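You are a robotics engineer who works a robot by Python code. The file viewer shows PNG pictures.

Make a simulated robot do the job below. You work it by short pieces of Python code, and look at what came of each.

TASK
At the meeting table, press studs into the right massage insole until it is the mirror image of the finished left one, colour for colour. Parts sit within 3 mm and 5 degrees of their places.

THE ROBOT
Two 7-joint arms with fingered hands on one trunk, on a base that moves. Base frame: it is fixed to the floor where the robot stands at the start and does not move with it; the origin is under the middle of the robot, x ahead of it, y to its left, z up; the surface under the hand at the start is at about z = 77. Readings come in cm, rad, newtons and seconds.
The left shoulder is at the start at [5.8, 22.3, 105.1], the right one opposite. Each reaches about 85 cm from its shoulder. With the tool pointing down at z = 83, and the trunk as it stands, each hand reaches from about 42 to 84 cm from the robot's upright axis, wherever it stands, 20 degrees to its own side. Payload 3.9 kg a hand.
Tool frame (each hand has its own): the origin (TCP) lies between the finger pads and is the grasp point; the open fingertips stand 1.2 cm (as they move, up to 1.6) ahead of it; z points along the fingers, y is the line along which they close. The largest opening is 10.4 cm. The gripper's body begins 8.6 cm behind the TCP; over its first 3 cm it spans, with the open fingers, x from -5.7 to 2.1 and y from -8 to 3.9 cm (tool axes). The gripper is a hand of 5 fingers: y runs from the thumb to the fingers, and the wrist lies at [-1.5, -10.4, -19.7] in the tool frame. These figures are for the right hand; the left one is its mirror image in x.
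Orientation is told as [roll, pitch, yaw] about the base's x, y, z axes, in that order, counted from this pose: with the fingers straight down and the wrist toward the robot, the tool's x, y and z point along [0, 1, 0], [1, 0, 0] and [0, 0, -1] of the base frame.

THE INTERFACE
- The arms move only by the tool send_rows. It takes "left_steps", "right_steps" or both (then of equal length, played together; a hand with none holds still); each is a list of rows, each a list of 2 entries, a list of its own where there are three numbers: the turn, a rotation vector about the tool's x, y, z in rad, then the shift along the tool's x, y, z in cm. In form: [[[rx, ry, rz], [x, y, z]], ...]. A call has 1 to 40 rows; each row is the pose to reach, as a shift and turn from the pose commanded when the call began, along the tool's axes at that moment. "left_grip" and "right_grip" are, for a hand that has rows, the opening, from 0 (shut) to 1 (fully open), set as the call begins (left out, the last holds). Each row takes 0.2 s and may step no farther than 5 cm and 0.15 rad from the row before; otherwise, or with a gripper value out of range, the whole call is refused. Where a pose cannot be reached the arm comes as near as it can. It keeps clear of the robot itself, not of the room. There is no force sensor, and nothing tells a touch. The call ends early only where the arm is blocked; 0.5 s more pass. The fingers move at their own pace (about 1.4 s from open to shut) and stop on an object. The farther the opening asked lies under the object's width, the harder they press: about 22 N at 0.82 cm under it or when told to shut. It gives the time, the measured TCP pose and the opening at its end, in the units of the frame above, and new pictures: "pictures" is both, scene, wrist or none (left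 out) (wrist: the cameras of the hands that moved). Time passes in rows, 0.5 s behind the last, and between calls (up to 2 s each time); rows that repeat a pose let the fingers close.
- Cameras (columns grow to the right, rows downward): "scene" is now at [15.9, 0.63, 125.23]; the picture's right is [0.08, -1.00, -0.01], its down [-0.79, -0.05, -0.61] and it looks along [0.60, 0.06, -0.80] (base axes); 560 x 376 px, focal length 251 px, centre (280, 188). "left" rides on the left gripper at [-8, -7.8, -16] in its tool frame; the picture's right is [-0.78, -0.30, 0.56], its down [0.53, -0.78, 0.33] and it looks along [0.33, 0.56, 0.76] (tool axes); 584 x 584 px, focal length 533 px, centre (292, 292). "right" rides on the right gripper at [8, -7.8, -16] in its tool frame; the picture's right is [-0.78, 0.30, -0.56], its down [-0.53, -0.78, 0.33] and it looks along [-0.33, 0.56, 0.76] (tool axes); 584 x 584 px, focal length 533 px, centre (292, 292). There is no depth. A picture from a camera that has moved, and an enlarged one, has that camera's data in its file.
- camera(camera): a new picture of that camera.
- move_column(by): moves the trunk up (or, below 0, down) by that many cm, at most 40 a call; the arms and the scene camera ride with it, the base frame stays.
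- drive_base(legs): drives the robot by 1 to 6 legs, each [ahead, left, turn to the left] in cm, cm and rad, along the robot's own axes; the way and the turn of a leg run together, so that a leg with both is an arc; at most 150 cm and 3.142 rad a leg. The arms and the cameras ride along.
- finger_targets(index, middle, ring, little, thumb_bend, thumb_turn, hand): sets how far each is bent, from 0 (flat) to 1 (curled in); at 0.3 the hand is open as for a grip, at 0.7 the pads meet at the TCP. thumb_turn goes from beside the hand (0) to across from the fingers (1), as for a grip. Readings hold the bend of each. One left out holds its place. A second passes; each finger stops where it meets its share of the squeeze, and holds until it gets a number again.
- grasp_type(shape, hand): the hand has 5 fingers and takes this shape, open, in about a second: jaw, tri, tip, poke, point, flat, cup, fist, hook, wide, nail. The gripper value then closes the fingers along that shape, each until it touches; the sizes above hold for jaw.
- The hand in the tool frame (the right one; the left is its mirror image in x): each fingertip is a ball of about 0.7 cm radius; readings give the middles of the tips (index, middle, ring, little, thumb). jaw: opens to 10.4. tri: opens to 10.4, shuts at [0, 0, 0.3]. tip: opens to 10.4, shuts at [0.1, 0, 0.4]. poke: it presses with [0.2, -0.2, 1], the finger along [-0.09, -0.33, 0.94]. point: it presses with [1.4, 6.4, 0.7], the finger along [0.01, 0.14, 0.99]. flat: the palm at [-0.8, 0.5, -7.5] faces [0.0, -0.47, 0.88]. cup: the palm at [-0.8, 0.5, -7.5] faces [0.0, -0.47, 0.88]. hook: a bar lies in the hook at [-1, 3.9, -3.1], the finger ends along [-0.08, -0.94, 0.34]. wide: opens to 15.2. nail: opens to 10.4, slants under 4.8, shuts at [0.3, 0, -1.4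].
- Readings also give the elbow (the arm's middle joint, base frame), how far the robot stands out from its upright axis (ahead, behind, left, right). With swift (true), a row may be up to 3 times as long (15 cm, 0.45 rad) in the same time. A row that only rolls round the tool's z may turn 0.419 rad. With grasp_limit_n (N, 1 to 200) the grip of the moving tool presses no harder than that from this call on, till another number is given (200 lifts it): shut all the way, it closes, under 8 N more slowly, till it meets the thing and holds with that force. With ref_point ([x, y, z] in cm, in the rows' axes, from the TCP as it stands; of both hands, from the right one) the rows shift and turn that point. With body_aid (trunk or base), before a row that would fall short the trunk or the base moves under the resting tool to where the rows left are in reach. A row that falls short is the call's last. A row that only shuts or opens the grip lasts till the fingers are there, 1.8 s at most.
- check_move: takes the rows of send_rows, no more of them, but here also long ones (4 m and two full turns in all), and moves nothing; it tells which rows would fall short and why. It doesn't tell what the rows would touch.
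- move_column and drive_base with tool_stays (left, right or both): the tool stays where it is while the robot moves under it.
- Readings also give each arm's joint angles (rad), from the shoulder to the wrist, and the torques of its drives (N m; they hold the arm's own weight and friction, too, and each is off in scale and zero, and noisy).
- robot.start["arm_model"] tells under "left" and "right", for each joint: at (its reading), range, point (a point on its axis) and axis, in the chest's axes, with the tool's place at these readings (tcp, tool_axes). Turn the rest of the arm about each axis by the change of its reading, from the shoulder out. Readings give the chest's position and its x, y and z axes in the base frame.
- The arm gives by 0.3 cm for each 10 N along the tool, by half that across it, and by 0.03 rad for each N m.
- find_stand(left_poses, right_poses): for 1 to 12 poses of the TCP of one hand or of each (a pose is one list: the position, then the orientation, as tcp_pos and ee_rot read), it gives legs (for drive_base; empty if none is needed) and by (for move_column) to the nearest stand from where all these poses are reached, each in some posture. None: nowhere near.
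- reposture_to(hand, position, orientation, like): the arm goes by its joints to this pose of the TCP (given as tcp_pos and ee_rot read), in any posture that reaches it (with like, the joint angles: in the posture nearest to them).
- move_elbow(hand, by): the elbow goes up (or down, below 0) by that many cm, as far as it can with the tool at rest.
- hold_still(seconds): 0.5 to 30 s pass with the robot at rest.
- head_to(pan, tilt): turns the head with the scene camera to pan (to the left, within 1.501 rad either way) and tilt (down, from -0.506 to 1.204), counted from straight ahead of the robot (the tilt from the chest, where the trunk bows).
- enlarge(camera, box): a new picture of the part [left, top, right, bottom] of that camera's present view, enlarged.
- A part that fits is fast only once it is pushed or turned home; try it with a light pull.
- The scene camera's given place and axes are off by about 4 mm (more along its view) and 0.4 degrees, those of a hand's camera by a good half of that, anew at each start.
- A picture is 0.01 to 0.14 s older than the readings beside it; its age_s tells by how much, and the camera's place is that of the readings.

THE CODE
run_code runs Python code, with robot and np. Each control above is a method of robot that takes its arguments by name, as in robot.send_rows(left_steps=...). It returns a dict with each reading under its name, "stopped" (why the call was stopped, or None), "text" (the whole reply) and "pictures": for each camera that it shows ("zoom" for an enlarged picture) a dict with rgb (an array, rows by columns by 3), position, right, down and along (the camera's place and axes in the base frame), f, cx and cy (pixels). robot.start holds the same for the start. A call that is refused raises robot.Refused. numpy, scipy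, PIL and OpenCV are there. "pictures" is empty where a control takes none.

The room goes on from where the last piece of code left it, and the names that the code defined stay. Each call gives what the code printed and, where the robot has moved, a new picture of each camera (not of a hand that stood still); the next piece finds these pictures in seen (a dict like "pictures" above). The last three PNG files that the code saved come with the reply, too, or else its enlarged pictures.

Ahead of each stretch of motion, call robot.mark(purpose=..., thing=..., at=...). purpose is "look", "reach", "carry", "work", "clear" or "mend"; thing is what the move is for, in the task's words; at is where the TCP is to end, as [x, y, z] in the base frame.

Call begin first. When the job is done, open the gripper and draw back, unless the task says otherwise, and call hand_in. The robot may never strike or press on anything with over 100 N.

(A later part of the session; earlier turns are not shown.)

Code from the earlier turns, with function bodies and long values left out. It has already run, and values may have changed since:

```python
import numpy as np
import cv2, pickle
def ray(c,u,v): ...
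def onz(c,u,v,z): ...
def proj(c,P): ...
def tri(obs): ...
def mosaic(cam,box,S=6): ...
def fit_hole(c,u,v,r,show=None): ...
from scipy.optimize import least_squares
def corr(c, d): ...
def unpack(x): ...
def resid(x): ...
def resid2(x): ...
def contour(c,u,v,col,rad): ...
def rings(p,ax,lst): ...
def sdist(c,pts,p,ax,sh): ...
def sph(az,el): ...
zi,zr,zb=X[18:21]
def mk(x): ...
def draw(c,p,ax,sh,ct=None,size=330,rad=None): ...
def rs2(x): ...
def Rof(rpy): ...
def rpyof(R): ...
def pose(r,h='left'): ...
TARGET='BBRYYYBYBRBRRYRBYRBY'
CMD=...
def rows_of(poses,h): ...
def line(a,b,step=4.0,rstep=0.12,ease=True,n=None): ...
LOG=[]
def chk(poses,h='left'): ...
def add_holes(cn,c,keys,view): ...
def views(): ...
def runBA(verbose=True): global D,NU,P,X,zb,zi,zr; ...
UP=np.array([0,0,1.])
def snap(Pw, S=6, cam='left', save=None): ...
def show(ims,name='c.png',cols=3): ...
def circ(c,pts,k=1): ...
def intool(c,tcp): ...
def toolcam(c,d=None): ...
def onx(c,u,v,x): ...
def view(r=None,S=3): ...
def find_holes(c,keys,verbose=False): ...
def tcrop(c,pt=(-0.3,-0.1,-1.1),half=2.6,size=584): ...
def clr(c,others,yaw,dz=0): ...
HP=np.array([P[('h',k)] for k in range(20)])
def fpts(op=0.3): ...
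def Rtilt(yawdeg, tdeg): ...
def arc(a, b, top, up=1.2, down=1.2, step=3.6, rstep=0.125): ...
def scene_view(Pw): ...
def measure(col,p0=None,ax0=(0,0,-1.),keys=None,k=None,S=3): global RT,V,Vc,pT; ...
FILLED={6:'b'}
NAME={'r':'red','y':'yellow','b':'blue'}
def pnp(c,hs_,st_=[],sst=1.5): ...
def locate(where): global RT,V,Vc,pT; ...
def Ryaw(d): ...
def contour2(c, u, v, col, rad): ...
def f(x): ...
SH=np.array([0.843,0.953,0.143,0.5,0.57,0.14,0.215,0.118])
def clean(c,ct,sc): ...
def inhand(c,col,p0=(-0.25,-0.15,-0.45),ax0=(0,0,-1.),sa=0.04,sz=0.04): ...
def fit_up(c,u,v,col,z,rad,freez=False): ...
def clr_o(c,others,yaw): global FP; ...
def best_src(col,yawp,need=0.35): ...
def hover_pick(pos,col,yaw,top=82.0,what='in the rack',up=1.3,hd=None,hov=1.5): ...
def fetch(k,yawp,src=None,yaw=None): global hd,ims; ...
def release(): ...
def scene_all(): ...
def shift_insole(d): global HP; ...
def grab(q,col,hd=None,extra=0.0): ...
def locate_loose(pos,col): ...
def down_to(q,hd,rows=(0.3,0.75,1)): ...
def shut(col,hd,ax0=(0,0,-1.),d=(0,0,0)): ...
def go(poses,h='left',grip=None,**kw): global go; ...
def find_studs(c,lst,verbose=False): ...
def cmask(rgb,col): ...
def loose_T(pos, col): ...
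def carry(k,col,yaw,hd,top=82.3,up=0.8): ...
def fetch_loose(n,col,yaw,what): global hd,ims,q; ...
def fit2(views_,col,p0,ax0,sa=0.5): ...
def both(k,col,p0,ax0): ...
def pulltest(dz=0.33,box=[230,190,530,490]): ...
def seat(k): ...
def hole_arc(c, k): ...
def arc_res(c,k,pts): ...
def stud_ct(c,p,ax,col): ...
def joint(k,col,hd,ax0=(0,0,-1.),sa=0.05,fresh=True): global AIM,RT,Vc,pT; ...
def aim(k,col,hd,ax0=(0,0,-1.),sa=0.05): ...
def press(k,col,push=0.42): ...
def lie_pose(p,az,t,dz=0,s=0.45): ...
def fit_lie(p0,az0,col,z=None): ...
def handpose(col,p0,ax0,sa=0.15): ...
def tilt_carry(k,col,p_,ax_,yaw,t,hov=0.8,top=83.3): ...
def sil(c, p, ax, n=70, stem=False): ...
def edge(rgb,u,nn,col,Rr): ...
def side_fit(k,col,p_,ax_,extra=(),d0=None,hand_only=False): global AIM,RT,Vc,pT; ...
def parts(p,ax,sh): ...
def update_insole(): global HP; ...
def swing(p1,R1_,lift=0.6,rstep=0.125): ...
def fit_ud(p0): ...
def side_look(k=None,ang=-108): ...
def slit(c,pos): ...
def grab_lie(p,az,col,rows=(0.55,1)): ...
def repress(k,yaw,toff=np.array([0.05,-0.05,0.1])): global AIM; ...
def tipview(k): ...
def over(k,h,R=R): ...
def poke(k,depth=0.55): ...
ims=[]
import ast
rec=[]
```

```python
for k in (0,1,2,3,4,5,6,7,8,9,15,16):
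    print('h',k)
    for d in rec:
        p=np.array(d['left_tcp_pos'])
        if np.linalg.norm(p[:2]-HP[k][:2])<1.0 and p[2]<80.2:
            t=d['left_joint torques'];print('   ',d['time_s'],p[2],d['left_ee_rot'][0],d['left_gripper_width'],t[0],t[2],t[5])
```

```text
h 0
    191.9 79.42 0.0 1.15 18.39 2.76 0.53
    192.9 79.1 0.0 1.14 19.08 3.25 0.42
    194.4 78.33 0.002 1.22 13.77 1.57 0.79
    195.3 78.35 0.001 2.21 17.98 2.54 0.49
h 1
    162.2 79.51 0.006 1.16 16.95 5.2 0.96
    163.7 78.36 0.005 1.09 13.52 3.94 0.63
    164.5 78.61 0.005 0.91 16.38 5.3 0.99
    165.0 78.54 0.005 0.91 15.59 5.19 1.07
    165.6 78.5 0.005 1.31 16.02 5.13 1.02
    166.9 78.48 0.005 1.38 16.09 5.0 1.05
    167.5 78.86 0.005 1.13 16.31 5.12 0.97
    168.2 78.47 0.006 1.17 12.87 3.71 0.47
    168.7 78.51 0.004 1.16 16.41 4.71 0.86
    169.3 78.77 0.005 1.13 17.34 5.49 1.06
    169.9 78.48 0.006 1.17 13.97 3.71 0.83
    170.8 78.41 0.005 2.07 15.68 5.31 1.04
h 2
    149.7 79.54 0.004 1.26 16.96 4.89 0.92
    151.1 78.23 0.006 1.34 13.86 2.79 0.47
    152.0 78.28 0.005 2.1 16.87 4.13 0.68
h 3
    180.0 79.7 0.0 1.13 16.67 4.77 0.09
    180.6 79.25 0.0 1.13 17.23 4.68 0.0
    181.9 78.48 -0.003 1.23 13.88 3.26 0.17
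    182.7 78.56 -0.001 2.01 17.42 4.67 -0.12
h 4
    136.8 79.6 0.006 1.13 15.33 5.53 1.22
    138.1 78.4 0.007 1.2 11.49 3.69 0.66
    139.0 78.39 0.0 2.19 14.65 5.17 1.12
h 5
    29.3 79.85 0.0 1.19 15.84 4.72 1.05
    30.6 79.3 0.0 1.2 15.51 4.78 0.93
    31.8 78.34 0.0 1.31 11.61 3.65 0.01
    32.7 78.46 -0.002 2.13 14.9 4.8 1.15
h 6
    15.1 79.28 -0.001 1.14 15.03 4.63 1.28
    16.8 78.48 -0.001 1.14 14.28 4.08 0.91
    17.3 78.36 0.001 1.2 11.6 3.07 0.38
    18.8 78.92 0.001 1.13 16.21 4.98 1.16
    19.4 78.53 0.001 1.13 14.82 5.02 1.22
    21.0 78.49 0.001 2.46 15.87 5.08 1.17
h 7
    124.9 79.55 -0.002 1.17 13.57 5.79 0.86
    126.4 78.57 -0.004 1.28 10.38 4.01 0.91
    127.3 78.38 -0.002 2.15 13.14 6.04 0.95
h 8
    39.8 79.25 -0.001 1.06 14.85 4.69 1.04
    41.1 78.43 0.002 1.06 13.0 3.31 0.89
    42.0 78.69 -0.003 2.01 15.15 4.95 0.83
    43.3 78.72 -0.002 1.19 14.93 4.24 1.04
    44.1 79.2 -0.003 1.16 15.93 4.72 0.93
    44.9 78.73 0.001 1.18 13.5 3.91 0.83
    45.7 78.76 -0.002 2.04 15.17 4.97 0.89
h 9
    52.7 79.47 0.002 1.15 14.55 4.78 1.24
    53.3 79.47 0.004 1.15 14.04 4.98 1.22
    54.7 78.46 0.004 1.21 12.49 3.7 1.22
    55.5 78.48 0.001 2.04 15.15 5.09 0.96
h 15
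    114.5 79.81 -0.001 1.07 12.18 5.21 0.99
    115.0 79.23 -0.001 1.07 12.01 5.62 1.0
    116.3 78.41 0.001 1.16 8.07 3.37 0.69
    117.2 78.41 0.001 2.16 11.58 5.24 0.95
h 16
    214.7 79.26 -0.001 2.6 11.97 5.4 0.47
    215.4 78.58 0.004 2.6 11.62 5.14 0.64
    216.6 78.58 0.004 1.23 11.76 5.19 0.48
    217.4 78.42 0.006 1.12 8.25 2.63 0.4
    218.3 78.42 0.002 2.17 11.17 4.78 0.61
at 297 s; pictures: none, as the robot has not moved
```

```python
toff=np.array([0.12,-0.1,0.06])
ims=[]
for k in (9,5,2,0):
    e=poke(k,0.6);ims.append(cv2.resize(tipview(k),(380,380)));show(ims)
    assert 0.2<e<0.95
```

```text
t 298.8 tcp [59.58 17.09 81.3 ] err [-0.06 -0.19  0.73] rot [0.005, -0.006, -1.221] rerr [-0.004 -0.007  0.001] w 0.0 tips [-0.2, -0.05, 0.32] [-0.63, -0.29, -4.11]  
tip-studtop [-0.13 -0.2   0.05] [0.71, 0.93, 0.95, 0.96, 1.0, 1.0] [12.02, 0.77, 3.55, -2.77, -0.28, -0.02, 0.05]
t 300.3 tcp [62.77 20.3  81.11] err [ 0.2  -0.09  0.54] rot [0.007, -0.007, -1.218] rerr [-0.004 -0.009  0.004] w 0.0 tips [-0.26, -0.22, 0.19] [-0.63, -0.29, -4.11]  
tip-studtop [ 0.02  0.03 -0.01] [0.71, 0.93, 0.95, 0.96, 1.0, 1.0] [11.96, 0.46, 3.08, -1.32, -0.13, -0.25, 0.13]
t 302.0 tcp [65.68 20.51 81.14] err [ 0.13 -0.14  0.57] rot [0.006, -0.007, -1.221] rerr [-0.005 -0.008  0.001] w 0.0 tips [-0.26, -0.22, 0.19] [-0.63, -0.29, -4.11]  
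tip-studtop [-0.05 -0.01  0.02] [0.72, 0.93, 0.95, 0.96, 1.0, 1.0] [13.57, 0.9, 2.42, -2.31, -0.34, 0.1, 0.03]
t 303.6 tcp [68.37 20.75 81.31] err [ 0.14 -0.29  0.74] rot [0.01, -0.007, -1.22] rerr [-0.003 -0.012  0.002] w 0.0 tips [-0.19, -0.12, 0.23] [-0.63, -0.29, -4.11]  
tip-studtop [ 0.06 -0.23  0.15] [0.71, 0.93, 0.95, 0.96, 1.0, 1.0] [11.33, 0.62, 1.31, -1.03, -0.35, -0.86, 0.1]
at 304 s; pictures: scene, left, c.png
```

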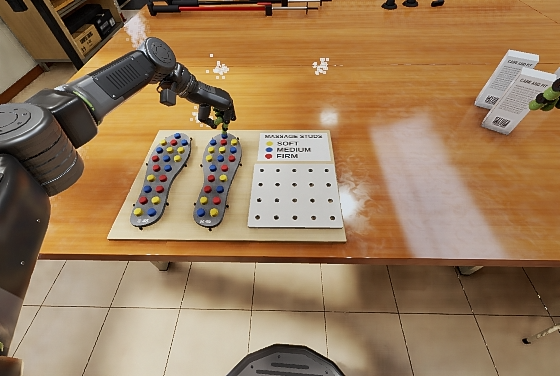

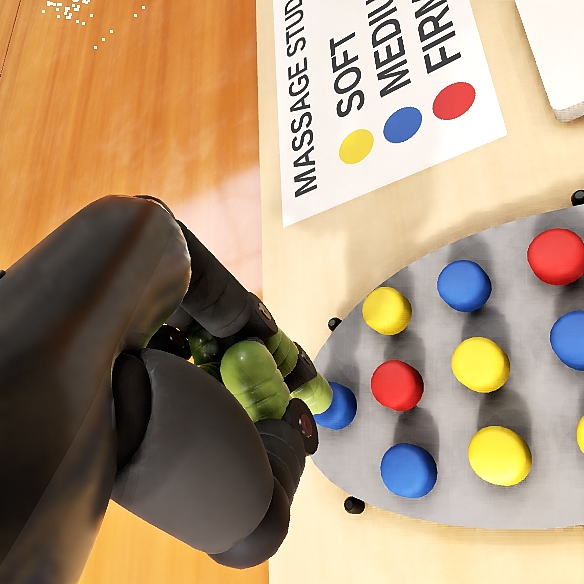

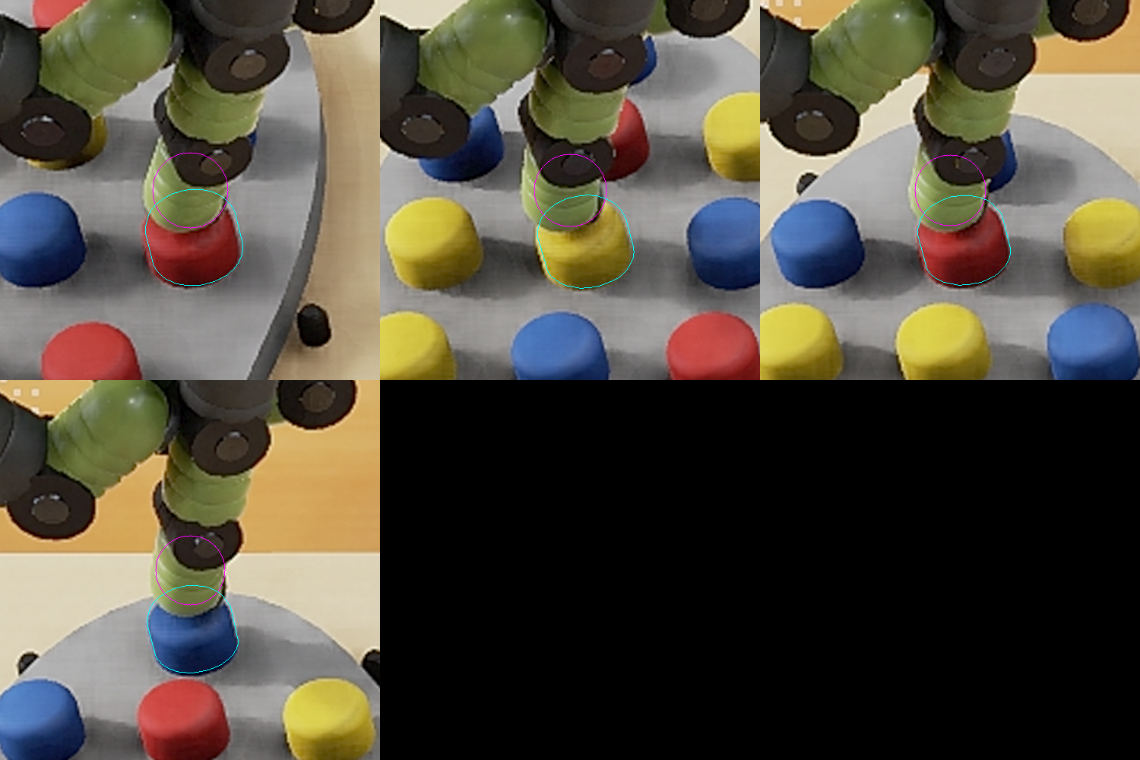

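```python
p0,R0_=CMD['left'];p1=np.array([46.,36.,103.])
path=[(p0+[0,0,1.2],R0_)];a=p0+[0,0,1.2];n=13
for i in range(1,n+1):
    t=i/n;s=0.35*t+0.65*(3*t*t-2*t**3)
    c1=a+[0,0,12];p=(1-s)**2*a+2*s*(1-s)*c1+s*s*p1
    path.append((p,Ryaw(-70+45*s)))
print(max(np.linalg.norm(path[i+1][0]-path[i][0]) for i in range(n)))
c=robot.check_move(left_steps=rows_of(path,'left'));print(c['text']);assert 'every row is in reach' in c['text']
robot.mark(purpose='clear',thing='draw back from the finished right insole',at=p1.tolist())
r=go(path)
r=robot.grasp_type(shape='jaw',hand='left');last=r;print(r['left_gripper_width'],r['left_shape'])
c=mosaic('scene',[110,122,260,236]);print(c['rgb'].shape)
show([cv2.resize(c['rgb'],None,fx=1400/c['rgb'].shape[1],fy=1400/c['rgb'].shape[1],interpolation=cv2.INTER_CUBIC)])
```

```text
4.022428900364229
every row is in reach
left fingertips at the last pose, as now bent (base frame): [[45.8, 35.9, 102.7], [46.0, 37.1, 107.7], [46.4, 38.6, 108.5], [46.8, 39.8, 109.1], [45.5, 35.7, 107.1]]
t 306.8 tcp [ 46.09  36.16 102.94] err [ 0.09  0.16 -0.06] rot [-0.002, -0.008, -0.436] rerr [-0.005 -0.006  0.   ] w 0.0 tips [-0.21, -0.07, 0.33] [-0.63, -0.29, -4.11]  
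9.37 jaw
(684, 900, 3)
at 308 s; pictures: scene, left, c.png
```

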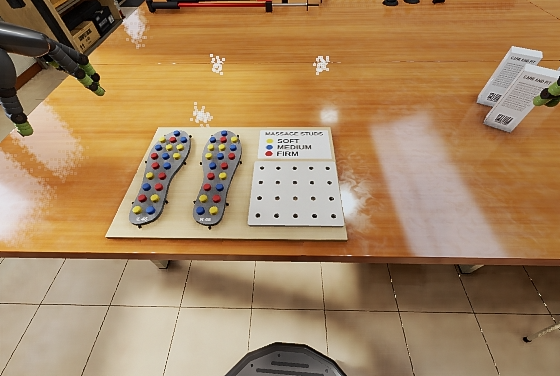

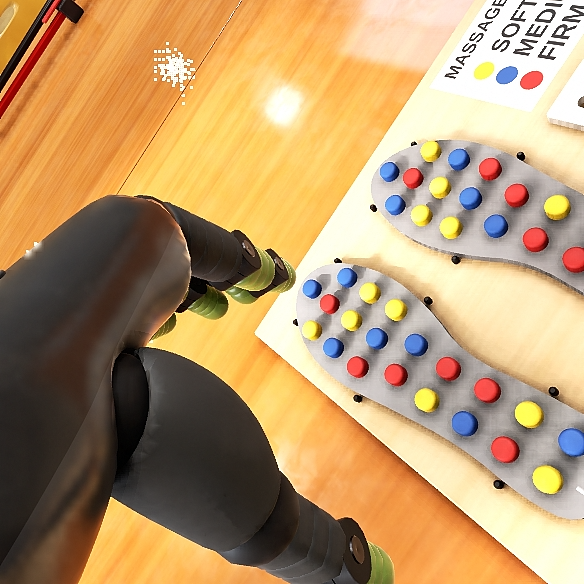

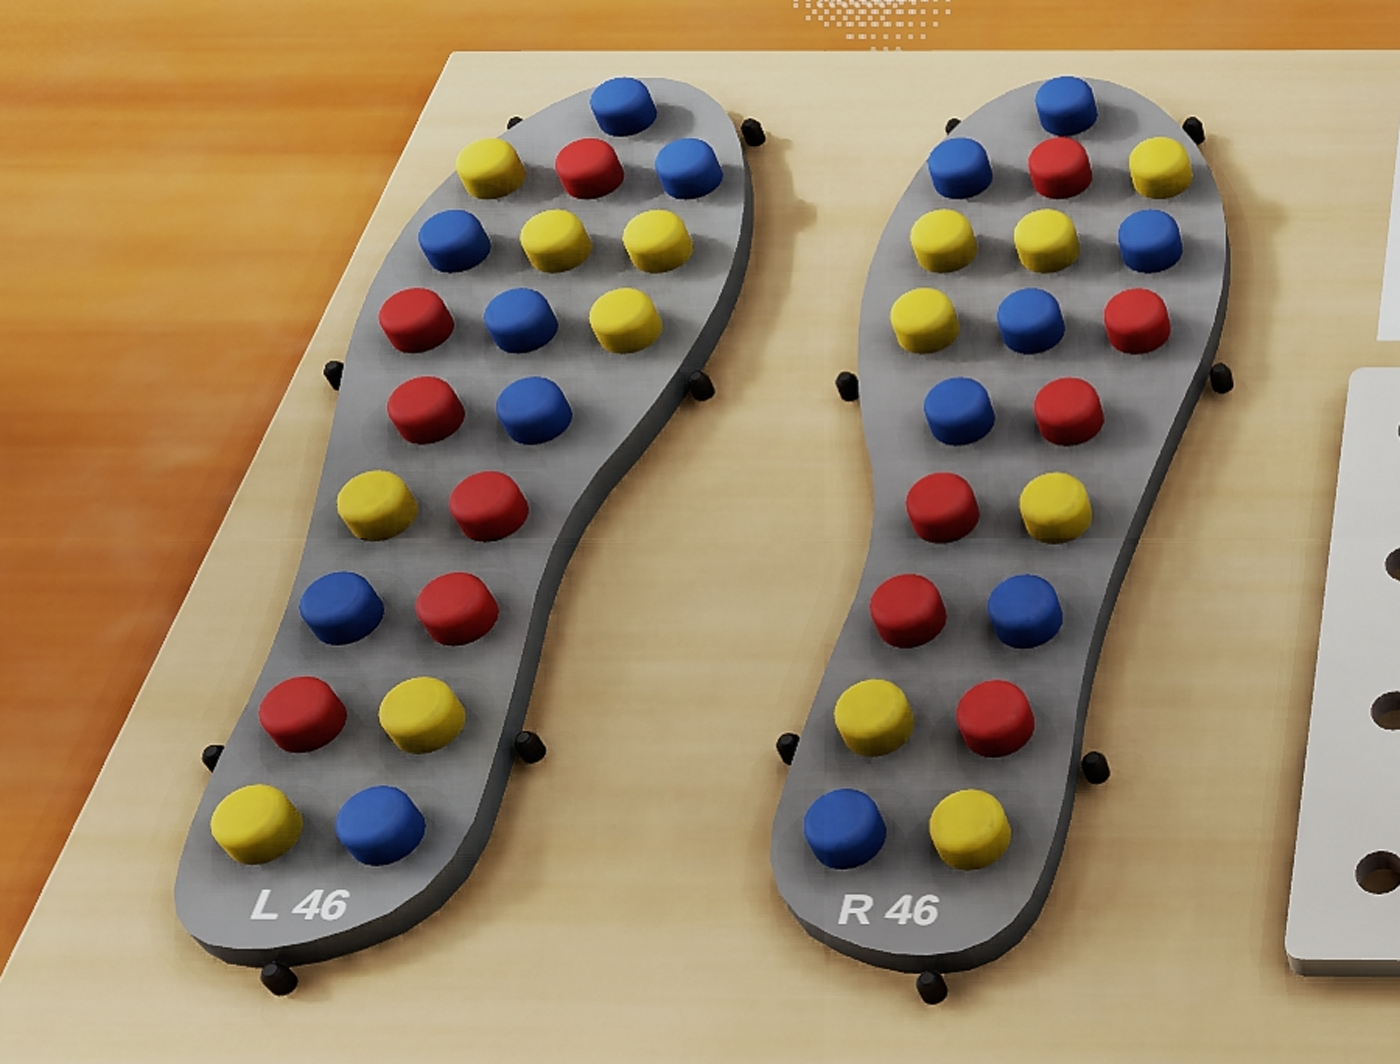

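```python
b,out=scene_all();rk=np.mean([v for k_,v in out.items() if k_[0]=='r'],0);print('rack offset',rk.round(2))
res=[]
for j in range(20):
    ct=stud_ct(b,HP[j],UP,FILLED[j])
    s=least_squares(lambda x:sdist(b,ct,np.r_[x,zi],UP,SH),HP[j][:2],loss='cauchy',f_scale=0.5)
    d=s.x-rk-HP[j][:2];res.append(d);print(j,FILLED[j],TARGET[j],len(ct),d.round(2),'fit px',np.median(abs(s.fun)).round(2))
res=np.array(res);print('mean',res.mean(0).round(2),'max dev',np.linalg.norm(res-res.mean(0),axis=1).max().round(2))
z=robot.camera(camera='scene')['pictures']['scene']['rgb'];s0=robot.start['pictures']['scene']['rgb']
show([cv2.resize(s0,None,fx=1.4,fy=1.4),cv2.resize(z,None,fx=1.4,fy=1.4)])
```

```text
rack offset [-0.01 -0.02]
0 b B 135 [-0.16 -0.02] fit px 0.21
1 b B 137 [-0.15 -0.01] fit px 0.21
2 r R 141 [-0.15 -0.  ] fit px 0.25
3 y Y 131 [-0.18 -0.01] fit px 0.21
4 y Y 135 [-0.15  0.  ] fit px 0.31
5 y Y 132 [-0.16  0.01] fit px 0.24
6 b B 141 [-0.18  0.  ] fit px 0.15
7 y Y 142 [-0.15  0.02] fit px 0.26
8 b B 148 [-0.16  0.02] fit px 0.15
9 r R 147 [-0.18  0.01] fit px 0.15
10 b B 154 [-0.16  0.03] fit px 0.16
11 r R 153 [-0.17  0.03] fit px 0.11
12 r R 159 [-0.16  0.04] fit px 0.14
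13 y Y 152 [-0.17  0.04] fit px 0.14
14 r R 166 [-0.16  0.05] fit px 0.12
15 b B 165 [-0.17  0.05] fit px 0.12
16 y Y 165 [-0.17  0.07] fit px 0.18
17 r R 172 [-0.17  0.06] fit px 0.1
18 b B 179 [-0.16  0.07] fit px 0.11
19 y Y 174 [-0.17  0.08] fit px 0.2
mean [-0.16  0.03] max dev 0.06
at 314 s; pictures: c.png
```

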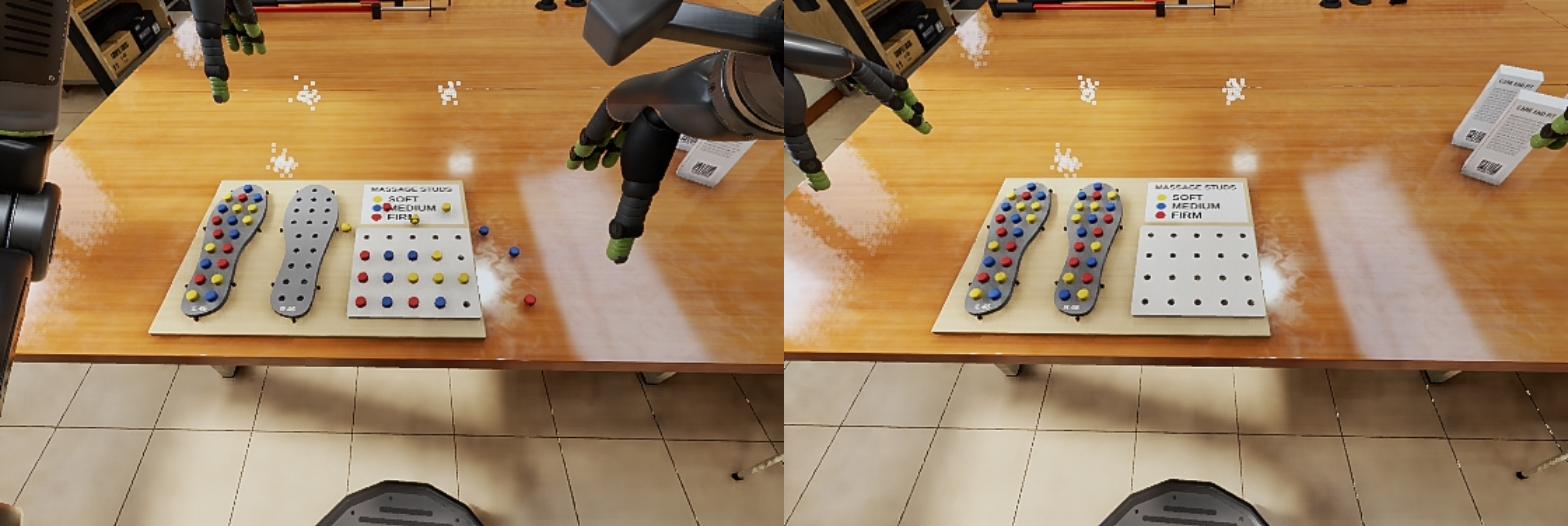

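Request:
hand_in()

```text
Handed in.
```

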